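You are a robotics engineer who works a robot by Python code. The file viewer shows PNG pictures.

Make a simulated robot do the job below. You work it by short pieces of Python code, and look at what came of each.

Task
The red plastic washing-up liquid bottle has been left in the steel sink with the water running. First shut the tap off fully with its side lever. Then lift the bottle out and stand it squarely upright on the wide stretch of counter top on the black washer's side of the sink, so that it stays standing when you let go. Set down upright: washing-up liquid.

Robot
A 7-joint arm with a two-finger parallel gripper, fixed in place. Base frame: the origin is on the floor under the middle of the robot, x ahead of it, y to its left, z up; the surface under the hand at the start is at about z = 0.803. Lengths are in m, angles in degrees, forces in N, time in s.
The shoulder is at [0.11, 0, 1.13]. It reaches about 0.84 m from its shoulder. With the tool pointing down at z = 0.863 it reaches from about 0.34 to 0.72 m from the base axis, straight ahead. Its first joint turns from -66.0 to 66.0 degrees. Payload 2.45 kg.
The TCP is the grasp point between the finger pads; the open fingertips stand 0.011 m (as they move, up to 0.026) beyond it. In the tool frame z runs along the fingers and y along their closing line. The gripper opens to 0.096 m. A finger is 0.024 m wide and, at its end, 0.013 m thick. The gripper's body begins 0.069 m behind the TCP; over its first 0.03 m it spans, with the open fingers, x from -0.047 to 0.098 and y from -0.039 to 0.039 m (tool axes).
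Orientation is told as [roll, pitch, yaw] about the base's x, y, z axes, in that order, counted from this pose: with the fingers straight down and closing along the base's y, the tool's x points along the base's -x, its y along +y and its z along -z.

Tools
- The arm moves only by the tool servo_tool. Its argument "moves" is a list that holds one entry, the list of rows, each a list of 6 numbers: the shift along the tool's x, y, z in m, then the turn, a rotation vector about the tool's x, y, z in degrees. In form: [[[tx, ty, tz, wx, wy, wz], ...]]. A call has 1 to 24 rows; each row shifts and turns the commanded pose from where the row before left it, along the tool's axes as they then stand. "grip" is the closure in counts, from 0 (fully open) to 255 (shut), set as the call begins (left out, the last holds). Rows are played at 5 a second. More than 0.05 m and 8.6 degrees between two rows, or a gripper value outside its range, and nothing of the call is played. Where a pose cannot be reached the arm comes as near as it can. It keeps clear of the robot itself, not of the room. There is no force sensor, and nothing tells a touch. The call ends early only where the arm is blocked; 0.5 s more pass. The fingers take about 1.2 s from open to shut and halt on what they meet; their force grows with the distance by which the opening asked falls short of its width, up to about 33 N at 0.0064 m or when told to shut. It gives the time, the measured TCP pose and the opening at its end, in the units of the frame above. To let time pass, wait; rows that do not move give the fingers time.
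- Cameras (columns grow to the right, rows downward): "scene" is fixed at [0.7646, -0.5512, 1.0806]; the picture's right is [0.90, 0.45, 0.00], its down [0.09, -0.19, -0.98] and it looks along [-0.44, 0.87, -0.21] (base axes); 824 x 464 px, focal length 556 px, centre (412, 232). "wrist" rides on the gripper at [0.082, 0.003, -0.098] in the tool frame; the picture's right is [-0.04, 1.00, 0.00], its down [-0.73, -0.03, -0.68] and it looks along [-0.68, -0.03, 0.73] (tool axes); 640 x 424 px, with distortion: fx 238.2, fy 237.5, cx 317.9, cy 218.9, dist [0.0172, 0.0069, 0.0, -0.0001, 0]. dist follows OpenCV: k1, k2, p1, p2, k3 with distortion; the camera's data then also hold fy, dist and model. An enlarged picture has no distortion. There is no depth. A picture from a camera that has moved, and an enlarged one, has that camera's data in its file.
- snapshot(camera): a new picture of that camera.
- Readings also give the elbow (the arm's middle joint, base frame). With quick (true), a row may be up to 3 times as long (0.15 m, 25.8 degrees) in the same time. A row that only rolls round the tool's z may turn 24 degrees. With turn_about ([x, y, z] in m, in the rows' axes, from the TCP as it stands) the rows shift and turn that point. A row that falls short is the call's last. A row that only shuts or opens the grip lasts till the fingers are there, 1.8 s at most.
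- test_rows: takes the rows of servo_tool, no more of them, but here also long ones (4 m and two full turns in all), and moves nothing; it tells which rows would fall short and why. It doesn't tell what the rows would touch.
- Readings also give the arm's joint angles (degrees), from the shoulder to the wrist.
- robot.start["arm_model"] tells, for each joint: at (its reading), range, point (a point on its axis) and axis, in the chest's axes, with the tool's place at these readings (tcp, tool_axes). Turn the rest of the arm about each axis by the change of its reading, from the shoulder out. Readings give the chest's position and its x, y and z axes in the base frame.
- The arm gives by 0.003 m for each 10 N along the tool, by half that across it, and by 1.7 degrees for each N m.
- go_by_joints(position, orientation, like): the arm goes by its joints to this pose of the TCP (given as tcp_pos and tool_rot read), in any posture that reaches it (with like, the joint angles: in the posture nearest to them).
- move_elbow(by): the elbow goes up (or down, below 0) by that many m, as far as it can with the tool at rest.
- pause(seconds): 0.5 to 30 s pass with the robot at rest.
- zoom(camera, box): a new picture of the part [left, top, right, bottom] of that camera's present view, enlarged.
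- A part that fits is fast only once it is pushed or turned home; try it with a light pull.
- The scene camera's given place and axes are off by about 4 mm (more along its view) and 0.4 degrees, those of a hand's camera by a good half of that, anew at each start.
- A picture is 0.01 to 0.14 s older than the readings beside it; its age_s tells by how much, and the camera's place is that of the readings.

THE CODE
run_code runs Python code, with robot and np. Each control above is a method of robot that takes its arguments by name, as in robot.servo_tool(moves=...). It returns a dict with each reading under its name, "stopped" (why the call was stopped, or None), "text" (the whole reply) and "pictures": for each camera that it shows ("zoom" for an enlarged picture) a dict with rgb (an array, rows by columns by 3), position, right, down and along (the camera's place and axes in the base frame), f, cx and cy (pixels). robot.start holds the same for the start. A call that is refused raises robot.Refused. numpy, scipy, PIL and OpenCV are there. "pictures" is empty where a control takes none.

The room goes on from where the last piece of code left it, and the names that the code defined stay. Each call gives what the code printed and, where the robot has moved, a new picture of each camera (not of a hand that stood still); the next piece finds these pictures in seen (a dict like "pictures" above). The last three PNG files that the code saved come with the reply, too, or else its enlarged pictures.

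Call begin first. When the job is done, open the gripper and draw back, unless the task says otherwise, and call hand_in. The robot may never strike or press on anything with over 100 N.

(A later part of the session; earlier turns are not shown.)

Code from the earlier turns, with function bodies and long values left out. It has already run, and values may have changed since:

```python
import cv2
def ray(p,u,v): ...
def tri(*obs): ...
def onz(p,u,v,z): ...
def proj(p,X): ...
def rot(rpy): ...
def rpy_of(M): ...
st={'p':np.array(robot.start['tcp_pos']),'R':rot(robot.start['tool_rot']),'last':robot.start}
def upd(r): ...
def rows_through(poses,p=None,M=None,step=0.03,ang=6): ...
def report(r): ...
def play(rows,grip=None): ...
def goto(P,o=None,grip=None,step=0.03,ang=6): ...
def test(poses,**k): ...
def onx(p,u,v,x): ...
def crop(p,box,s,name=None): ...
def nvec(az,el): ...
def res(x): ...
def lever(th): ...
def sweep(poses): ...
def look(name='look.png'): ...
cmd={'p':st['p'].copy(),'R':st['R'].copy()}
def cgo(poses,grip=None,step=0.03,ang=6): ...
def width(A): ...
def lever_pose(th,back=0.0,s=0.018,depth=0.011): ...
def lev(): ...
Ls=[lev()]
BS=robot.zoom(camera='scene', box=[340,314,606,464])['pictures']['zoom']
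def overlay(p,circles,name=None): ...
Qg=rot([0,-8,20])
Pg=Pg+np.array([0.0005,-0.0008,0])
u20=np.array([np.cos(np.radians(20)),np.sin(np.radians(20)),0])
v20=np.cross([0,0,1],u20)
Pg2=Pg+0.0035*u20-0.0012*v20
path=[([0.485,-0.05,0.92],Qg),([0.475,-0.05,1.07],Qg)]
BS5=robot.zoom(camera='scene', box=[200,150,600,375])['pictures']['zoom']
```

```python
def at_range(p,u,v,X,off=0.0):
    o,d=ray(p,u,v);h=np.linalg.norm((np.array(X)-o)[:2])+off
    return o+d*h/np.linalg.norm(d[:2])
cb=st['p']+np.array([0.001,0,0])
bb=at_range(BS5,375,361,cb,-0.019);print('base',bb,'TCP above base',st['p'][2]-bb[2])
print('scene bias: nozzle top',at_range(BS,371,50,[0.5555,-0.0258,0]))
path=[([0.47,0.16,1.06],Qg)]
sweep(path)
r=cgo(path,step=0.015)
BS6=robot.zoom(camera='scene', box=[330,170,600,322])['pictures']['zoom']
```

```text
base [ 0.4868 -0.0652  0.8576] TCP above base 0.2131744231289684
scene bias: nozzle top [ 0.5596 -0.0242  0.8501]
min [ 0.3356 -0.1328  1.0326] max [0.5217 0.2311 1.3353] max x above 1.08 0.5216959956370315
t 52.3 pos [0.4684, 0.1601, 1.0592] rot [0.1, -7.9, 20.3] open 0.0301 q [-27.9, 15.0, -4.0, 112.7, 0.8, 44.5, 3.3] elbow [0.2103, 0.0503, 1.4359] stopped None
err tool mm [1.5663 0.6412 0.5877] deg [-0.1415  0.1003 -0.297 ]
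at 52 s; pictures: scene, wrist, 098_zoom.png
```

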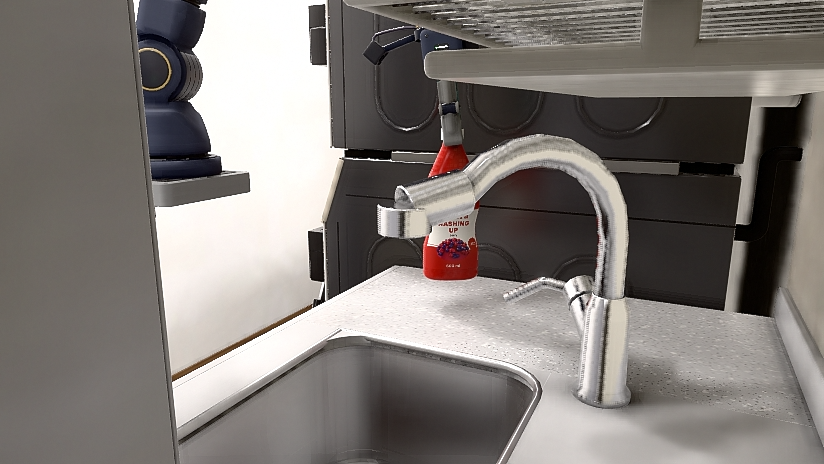

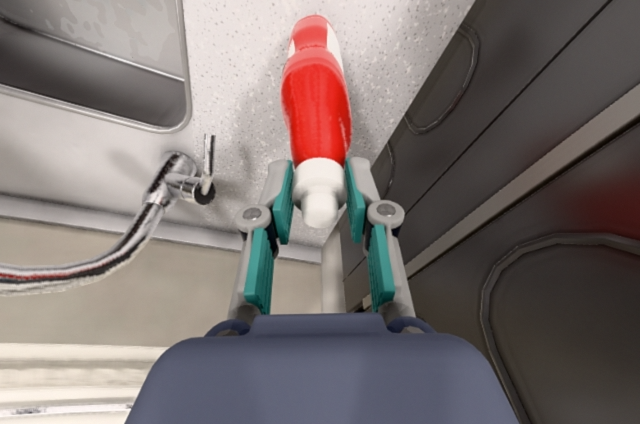

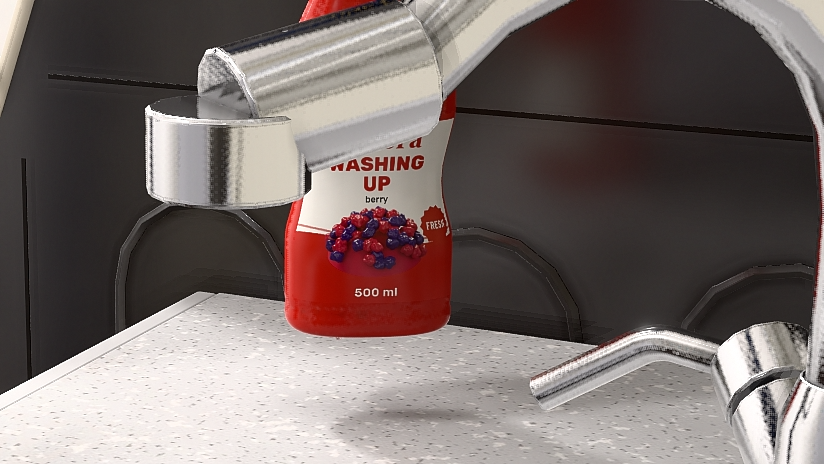

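```python
def basev():
    A=robot.zoom(camera='scene', box=[385,245,522,322])['pictures']['zoom']
    im=A['rgb'].astype(int);m=(im[...,0]>im[...,1]+50)&(im[...,1]<70)
    cols=range(340,440);vs=[np.nonzero(m[:,c])[0].max() for c in cols if m[:,c].any()]
    return A,float(np.mean(vs))
r=cgo([([0.47,0.16,1.030],Qg)],step=0.008)
A,v=basev();log=[(cmd['p'][2],st['p'][2],v)]
for zt in (1.028,1.026,1.024,1.022):
    r=cgo([([0.47,0.16,zt],Qg)])
    A,v=basev();log.append((zt,st['p'][2],v))
    if len(log)>2 and log[-1][2]-log[-3][2]<3: break
for l in log: print(l)
```

```text
t 53.4 pos [0.4691, 0.1607, 1.03] rot [0.1, -7.9, 20.3] open 0.0301 q [-30.4, 18.3, -7.1, 114.9, 2.8, 39.1, 1.4] elbow [0.2219, 0.0611, 1.4242] stopped None
err tool mm [ 0.6004  0.9656 -0.0844] deg [-0.1415  0.1003 -0.297 ]
t 54.0 pos [0.4683, 0.1597, 1.0282] rot [0.1, -7.9, 20.3] open 0.0301 q [-30.4, 18.4, -7.1, 115.3, 2.9, 38.7, 1.4] elbow [0.2213, 0.0618, 1.4285] stopped None
err tool mm [ 1.6557  0.2995 -0.4347] deg [-0.1415  0.1003 -0.297 ]
t 54.6 pos [0.4678, 0.1592, 1.026] rot [0.1, -7.9, 20.3] open 0.0301 q [-30.3, 18.7, -7.0, 115.3, 2.9, 38.3, 1.4] elbow [0.223, 0.0625, 1.4303] stopped None
err tool mm [ 2.3182  0.0007 -0.3258] deg [-0.1415  0.1003 -0.297 ]
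t 55.1 pos [0.4679, 0.1598, 1.0241] rot [0.1, -7.9, 20.3] open 0.0301 q [-30.3, 18.9, -7.0, 115.4, 3.0, 38.0, 1.3] elbow [0.2247, 0.0623, 1.4269] stopped None
err tool mm [ 2.008   0.5303 -0.3832] deg [-0.1415  0.1003 -0.297 ]
t 55.8 pos [0.4691, 0.1592, 1.0228] rot [0.1, -7.9, 20.3] open 0.0301 q [-30.2, 19.1, -7.0, 115.7, 3.0, 37.6, 1.3] elbow [0.2233, 0.0597, 1.426] stopped None
err tool mm [ 0.9971 -0.4439 -0.948 ] deg [-0.1415  0.1003 -0.297 ]
(np.float64(1.03), np.float64(1.03), 333.22)
(1.028, np.float64(1.0282), 341.21)
(1.026, np.float64(1.026), 350.98)
(1.024, np.float64(1.0241), 356.83)
(1.022, np.float64(1.0228), 364.37)
at 56 s; pictures: scene, wrist, 105_zoom.png, 107_zoom.png, 109_zoom.png
```

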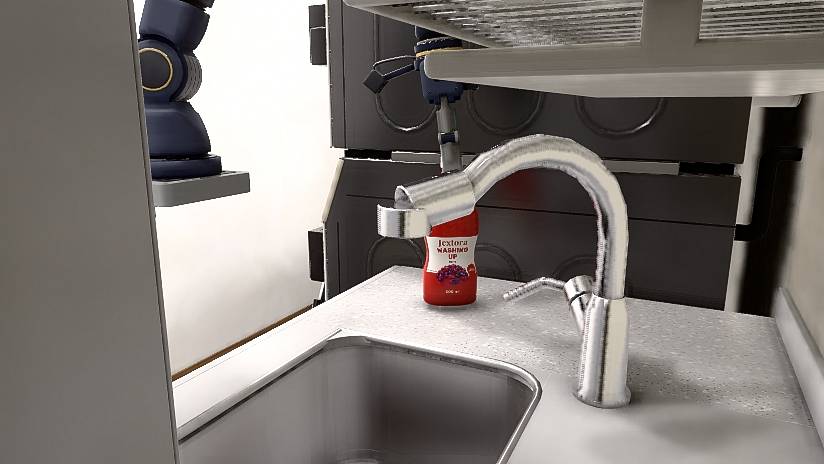

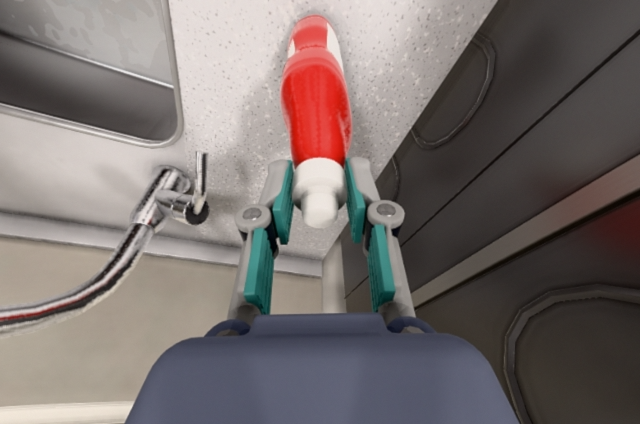

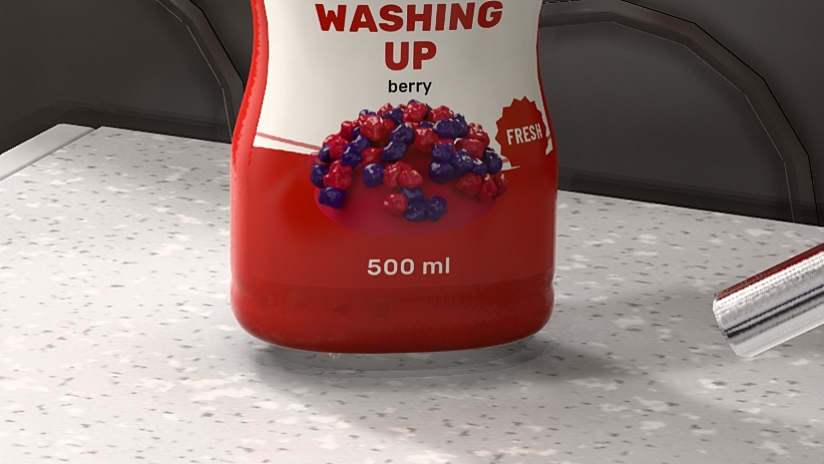

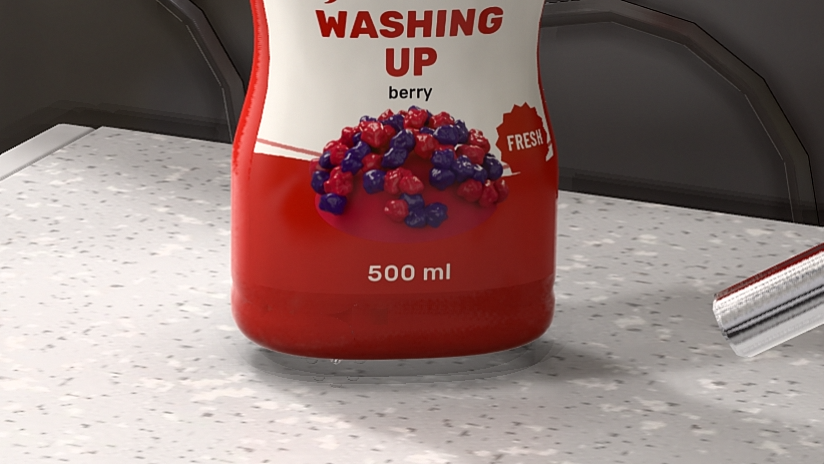

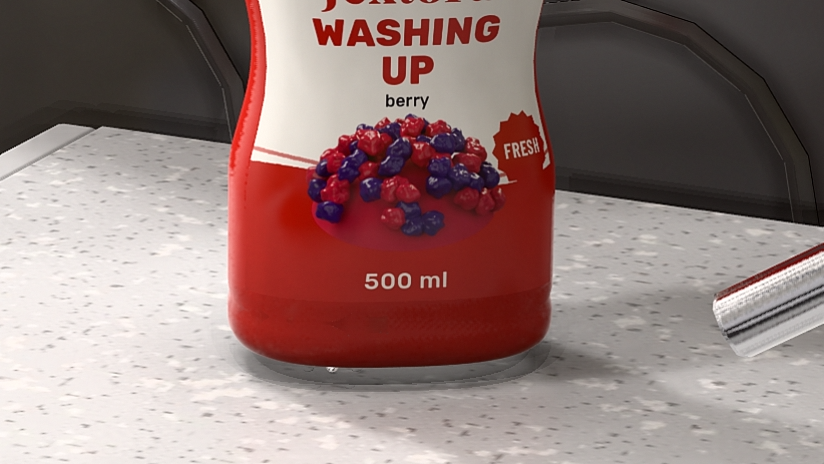

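```python
for zt in (1.0205,1.019,1.0175,1.016,1.0145):
    r=cgo([([0.47,0.16,zt],Qg)])
    A,v=basev();log.append((zt,st['p'][2],v))
    if log[-1][2]-log[-2][2]<1.5: break
for l in log: print(l)
```

```text
t 56.2 pos [0.4674, 0.161, 1.0198] rot [0.0, -7.9, 20.3] open 0.0301 q [-30.2, 19.3, -6.9, 115.8, 3.0, 37.3, 1.2] elbow [0.2244, 0.0651, 1.4262] stopped None
err tool mm [2.1782 1.8289 0.4008] deg [-0.0415  0.1    -0.2971]
t 56.9 pos [0.4682, 0.159, 1.019] rot [0.0, -7.9, 20.3] open 0.0301 q [-30.2, 19.4, -6.9, 115.8, 3.1, 37.1, 1.2] elbow [0.2268, 0.063, 1.4234] stopped None
err tool mm [ 2.0137 -0.3241 -0.283 ] deg [-0.0415  0.1    -0.2971]
t 57.3 pos [0.4684, 0.1596, 1.0184] rot [0.0, -7.9, 20.3] open 0.0301 q [-30.1, 19.6, -6.9, 115.8, 3.1, 36.9, 1.2] elbow [0.2248, 0.0676, 1.4264] stopped None
err tool mm [ 1.4991  0.1714 -1.1195] deg [-0.0415  0.1    -0.2971]
t 57.6 pos [0.4687, 0.1596, 1.0184] rot [0.1, -7.7, 20.3] open 0.0301 q [-30.1, 19.7, -6.9, 115.7, 3.2, 37.0, 1.1] elbow [0.2248, 0.0676, 1.4264] stopped None
err tool mm [ 1.0112  0.0687 -2.5657] deg [-0.141   0.3003 -0.2969]
(np.float64(1.03), np.float64(1.03), 333.22)
(1.028, np.float64(1.0282), 341.21)
(1.026, np.float64(1.026), 350.98)
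(1.024, np.float64(1.0241), 356.83)
(1.022, np.float64(1.0228), 364.37)
(1.0205, np.float64(1.0198), 370.45)
(1.019, np.float64(1.019), 373.22)
(1.0175, np.float64(1.0184), 376.15)
(1.016, np.float64(1.0184), 376.26)
at 58 s; pictures: scene, wrist, 114_zoom.png, 116_zoom.png, 118_zoom.png
```

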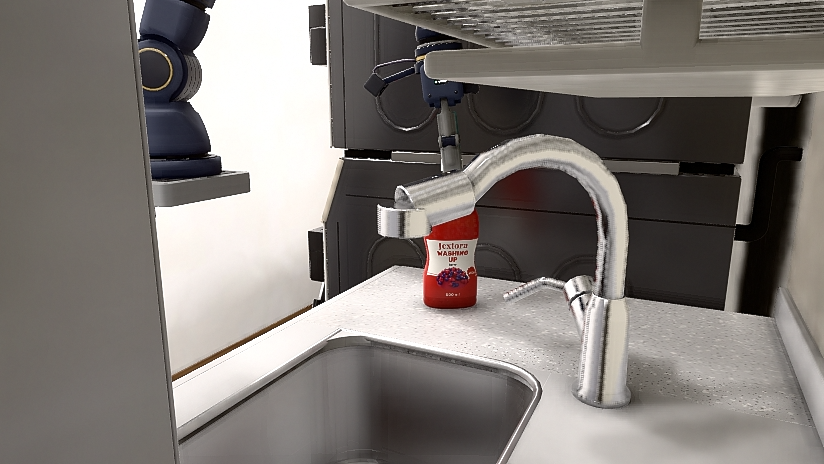

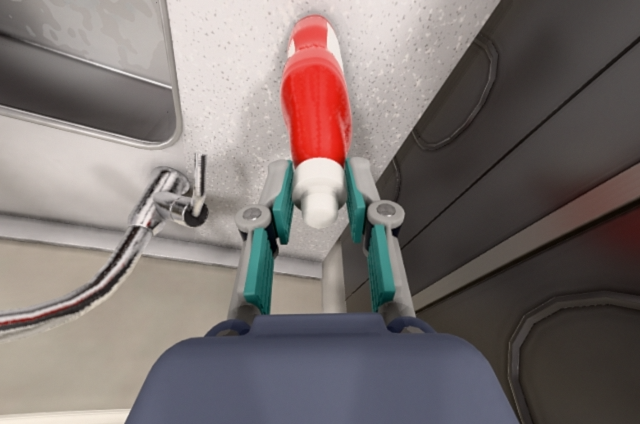

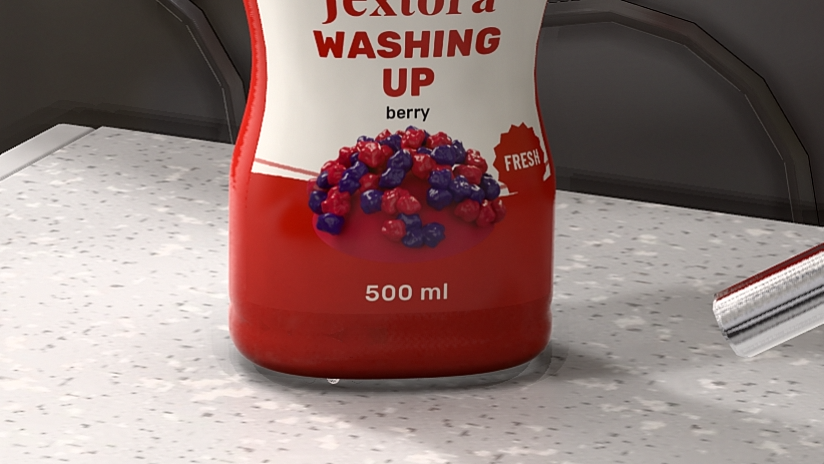

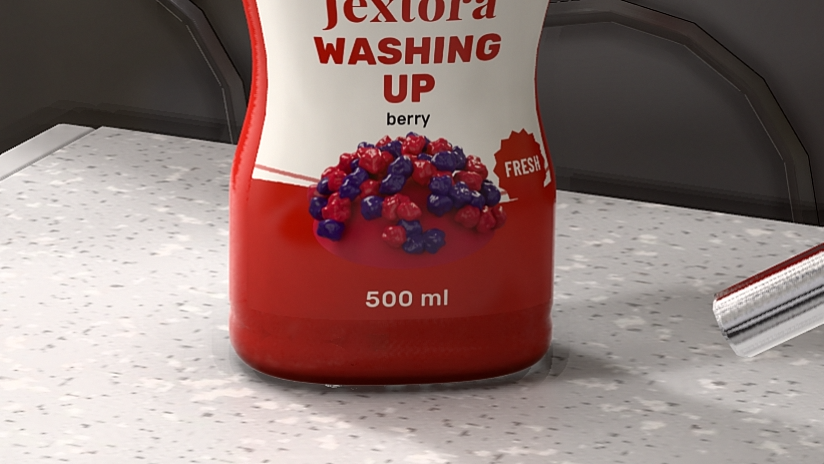

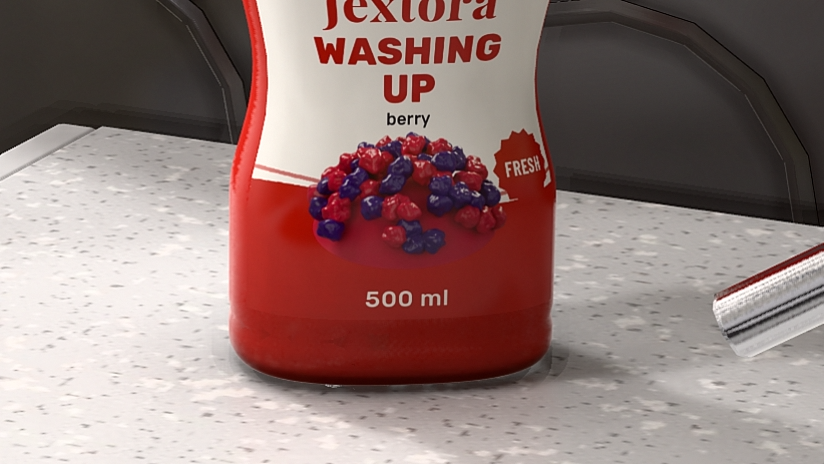

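```python
r=cgo([([0.47,0.16,1.017],Qg)])
r=play([[0]*6]*3,grip=160)
r=play([[0]*6]*3,grip=60)
A,v=basev();print(v)
r=cgo([([0.462,0.157,1.085],Qg)],step=0.012)
A,v=basev();print(v)
```

```text
t 57.8 pos [0.4686, 0.1595, 1.0184] rot [0.1, -7.7, 20.3] open 0.0301 q [-30.1, 19.7, -6.9, 115.8, 3.1, 36.9, 1.1] elbow [0.2248, 0.0676, 1.4264] stopped None
err tool mm [ 1.2773  0.009  -1.5933] deg [-0.141   0.3003 -0.2969]
t 59.0 pos [0.4688, 0.1592, 1.0166] rot [0.1, -7.7, 20.3] open 0.0353 q [-30.1, 19.8, -6.8, 115.9, 3.2, 36.7, 1.1] elbow [0.229, 0.0639, 1.4246] stopped None
t 60.6 pos [0.4688, 0.1592, 1.0167] rot [0.1, -7.7, 20.3] open 0.0738 q [-30.1, 19.8, -6.8, 115.9, 3.2, 36.7, 1.1] elbow [0.229, 0.0639, 1.4246] stopped None
376.44
t 62.3 pos [0.4603, 0.1575, 1.0863] rot [0.1, -7.9, 20.3] open 0.0738 q [-30.8, 11.5, -7.1, 112.3, 1.3, 48.5, 2.8] elbow [0.1888, 0.0441, 1.4419] stopped None
err tool mm [ 1.2317  1.0513 -1.4859] deg [-0.1415  0.1003 -0.297 ]
376.5
at 62 s; pictures: scene, wrist, 123_zoom.png, 125_zoom.png
```

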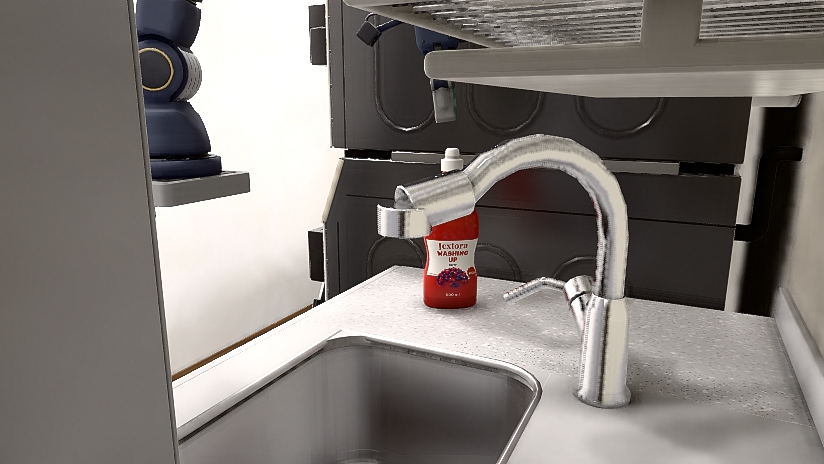

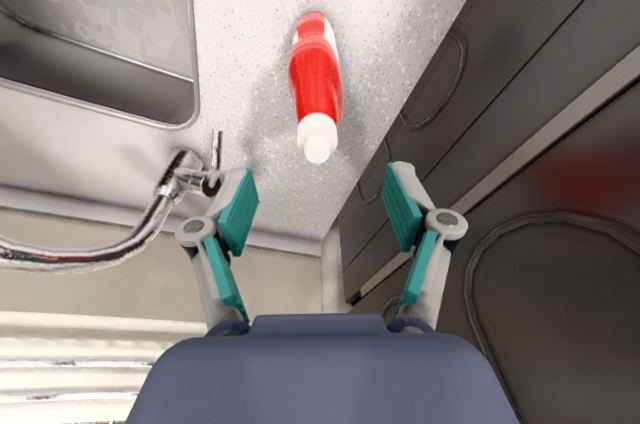

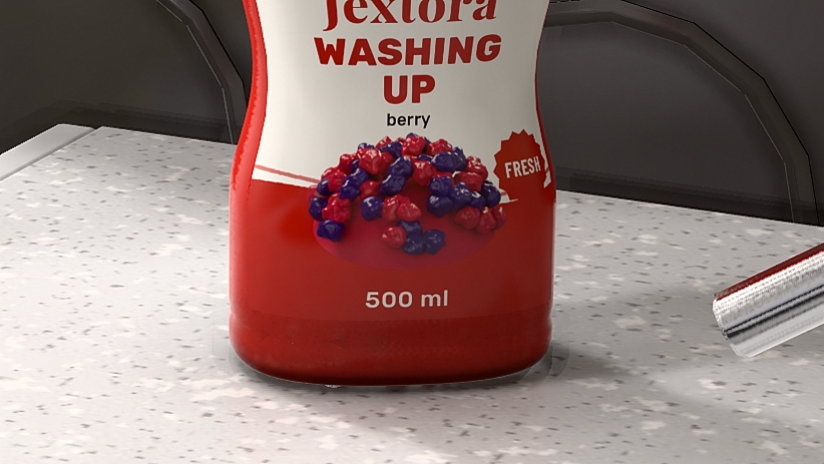

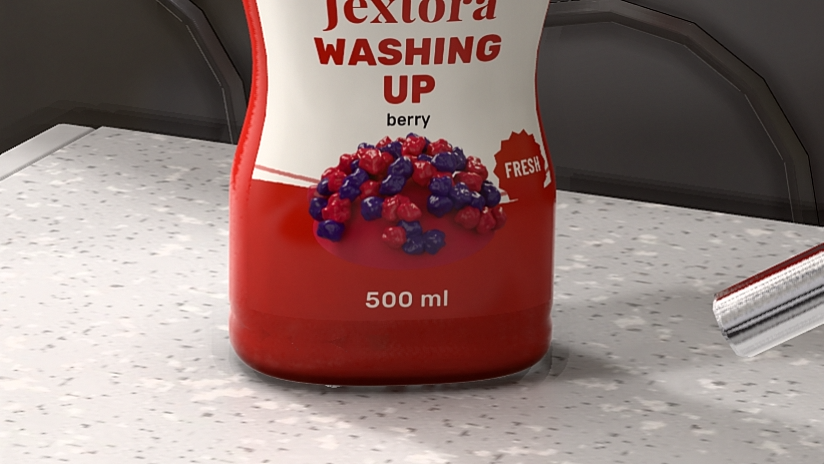

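```python
r=cgo([([0.44,0.14,1.11],Qg),([0.39,0.06,1.12],rot([0,-8,10]))],grip=0,step=0.025)
upd(robot.pause(seconds=3))
A,v=basev();print(v)
Lf=lev()
a=Lf['rgb'][150:240,280:440].astype(np.float32).mean(2);b=Ls[2]['rgb'][150:240,280:440].astype(np.float32).mean(2)
print('lever shift px vs at-stop picture',cv2.phaseCorrelate(a,b))
F=robot.zoom(camera='scene', box=[280,120,700,420])
```

```text
t 63.8 pos [0.3894, 0.0598, 1.1219] rot [0.4, -8.1, 10.1] open 0.0954 q [-25.2, -8.8, -11.9, 127.0, -2.3, 53.6, 4.4] elbow [0.0941, -0.0155, 1.4514] stopped None
err tool mm [ 0.3551 -0.0928 -1.9686] deg [-0.414  -0.0997 -0.0994]
376.56
lever shift px vs at-stop picture ((-0.1767431530810768, 0.17201262191928635), 0.8328274812301)
at 67 s; pictures: scene, wrist, 129_zoom.png, 130_zoom.png, 131_zoom.png
```

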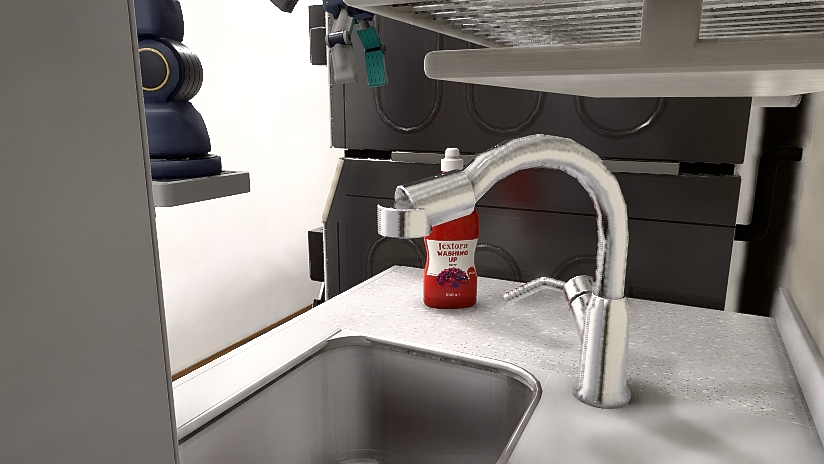

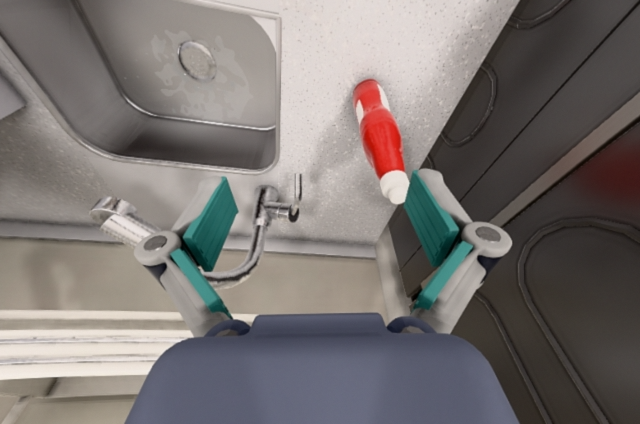

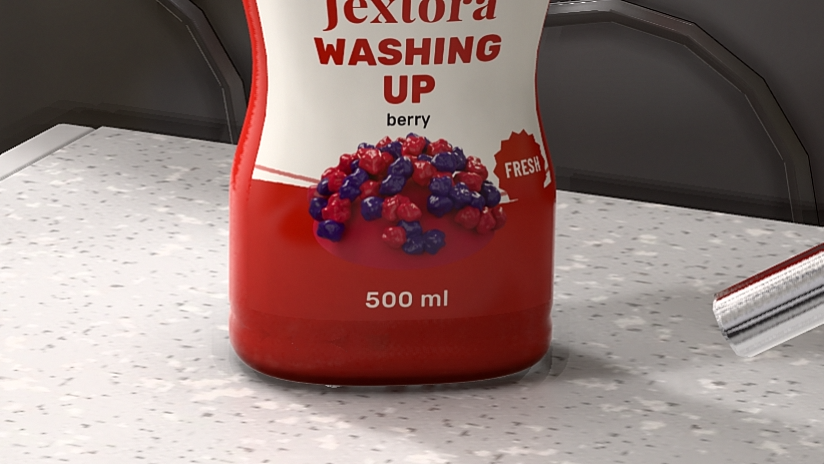

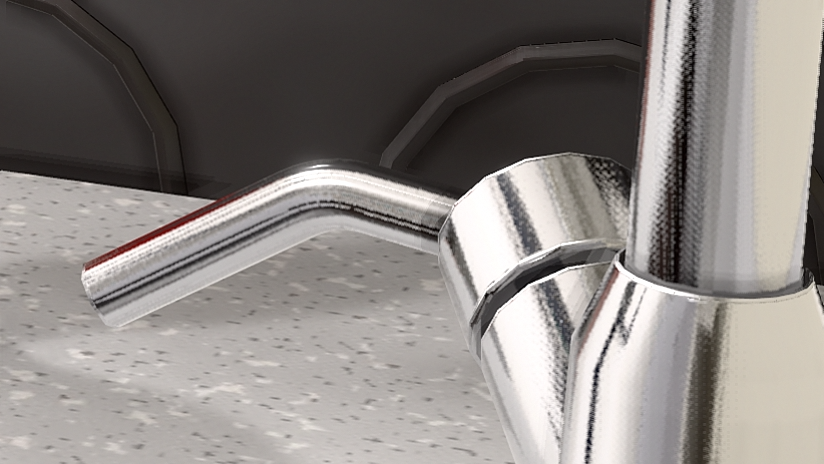

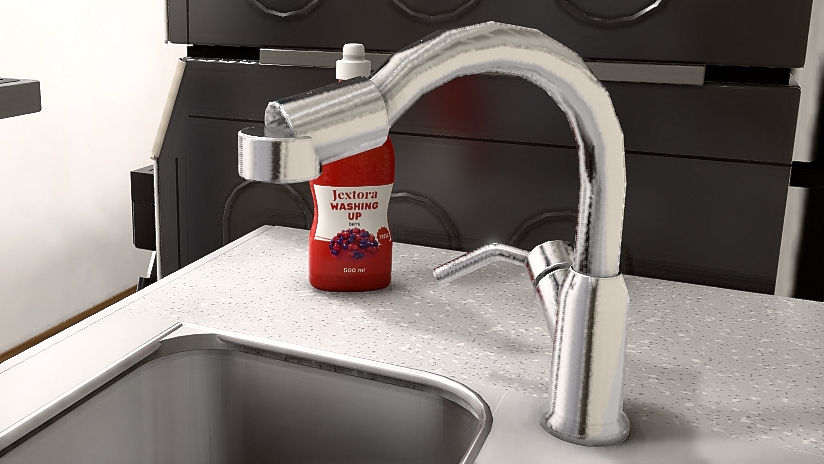

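Request:
hand_in()

```text
Handed in.
```

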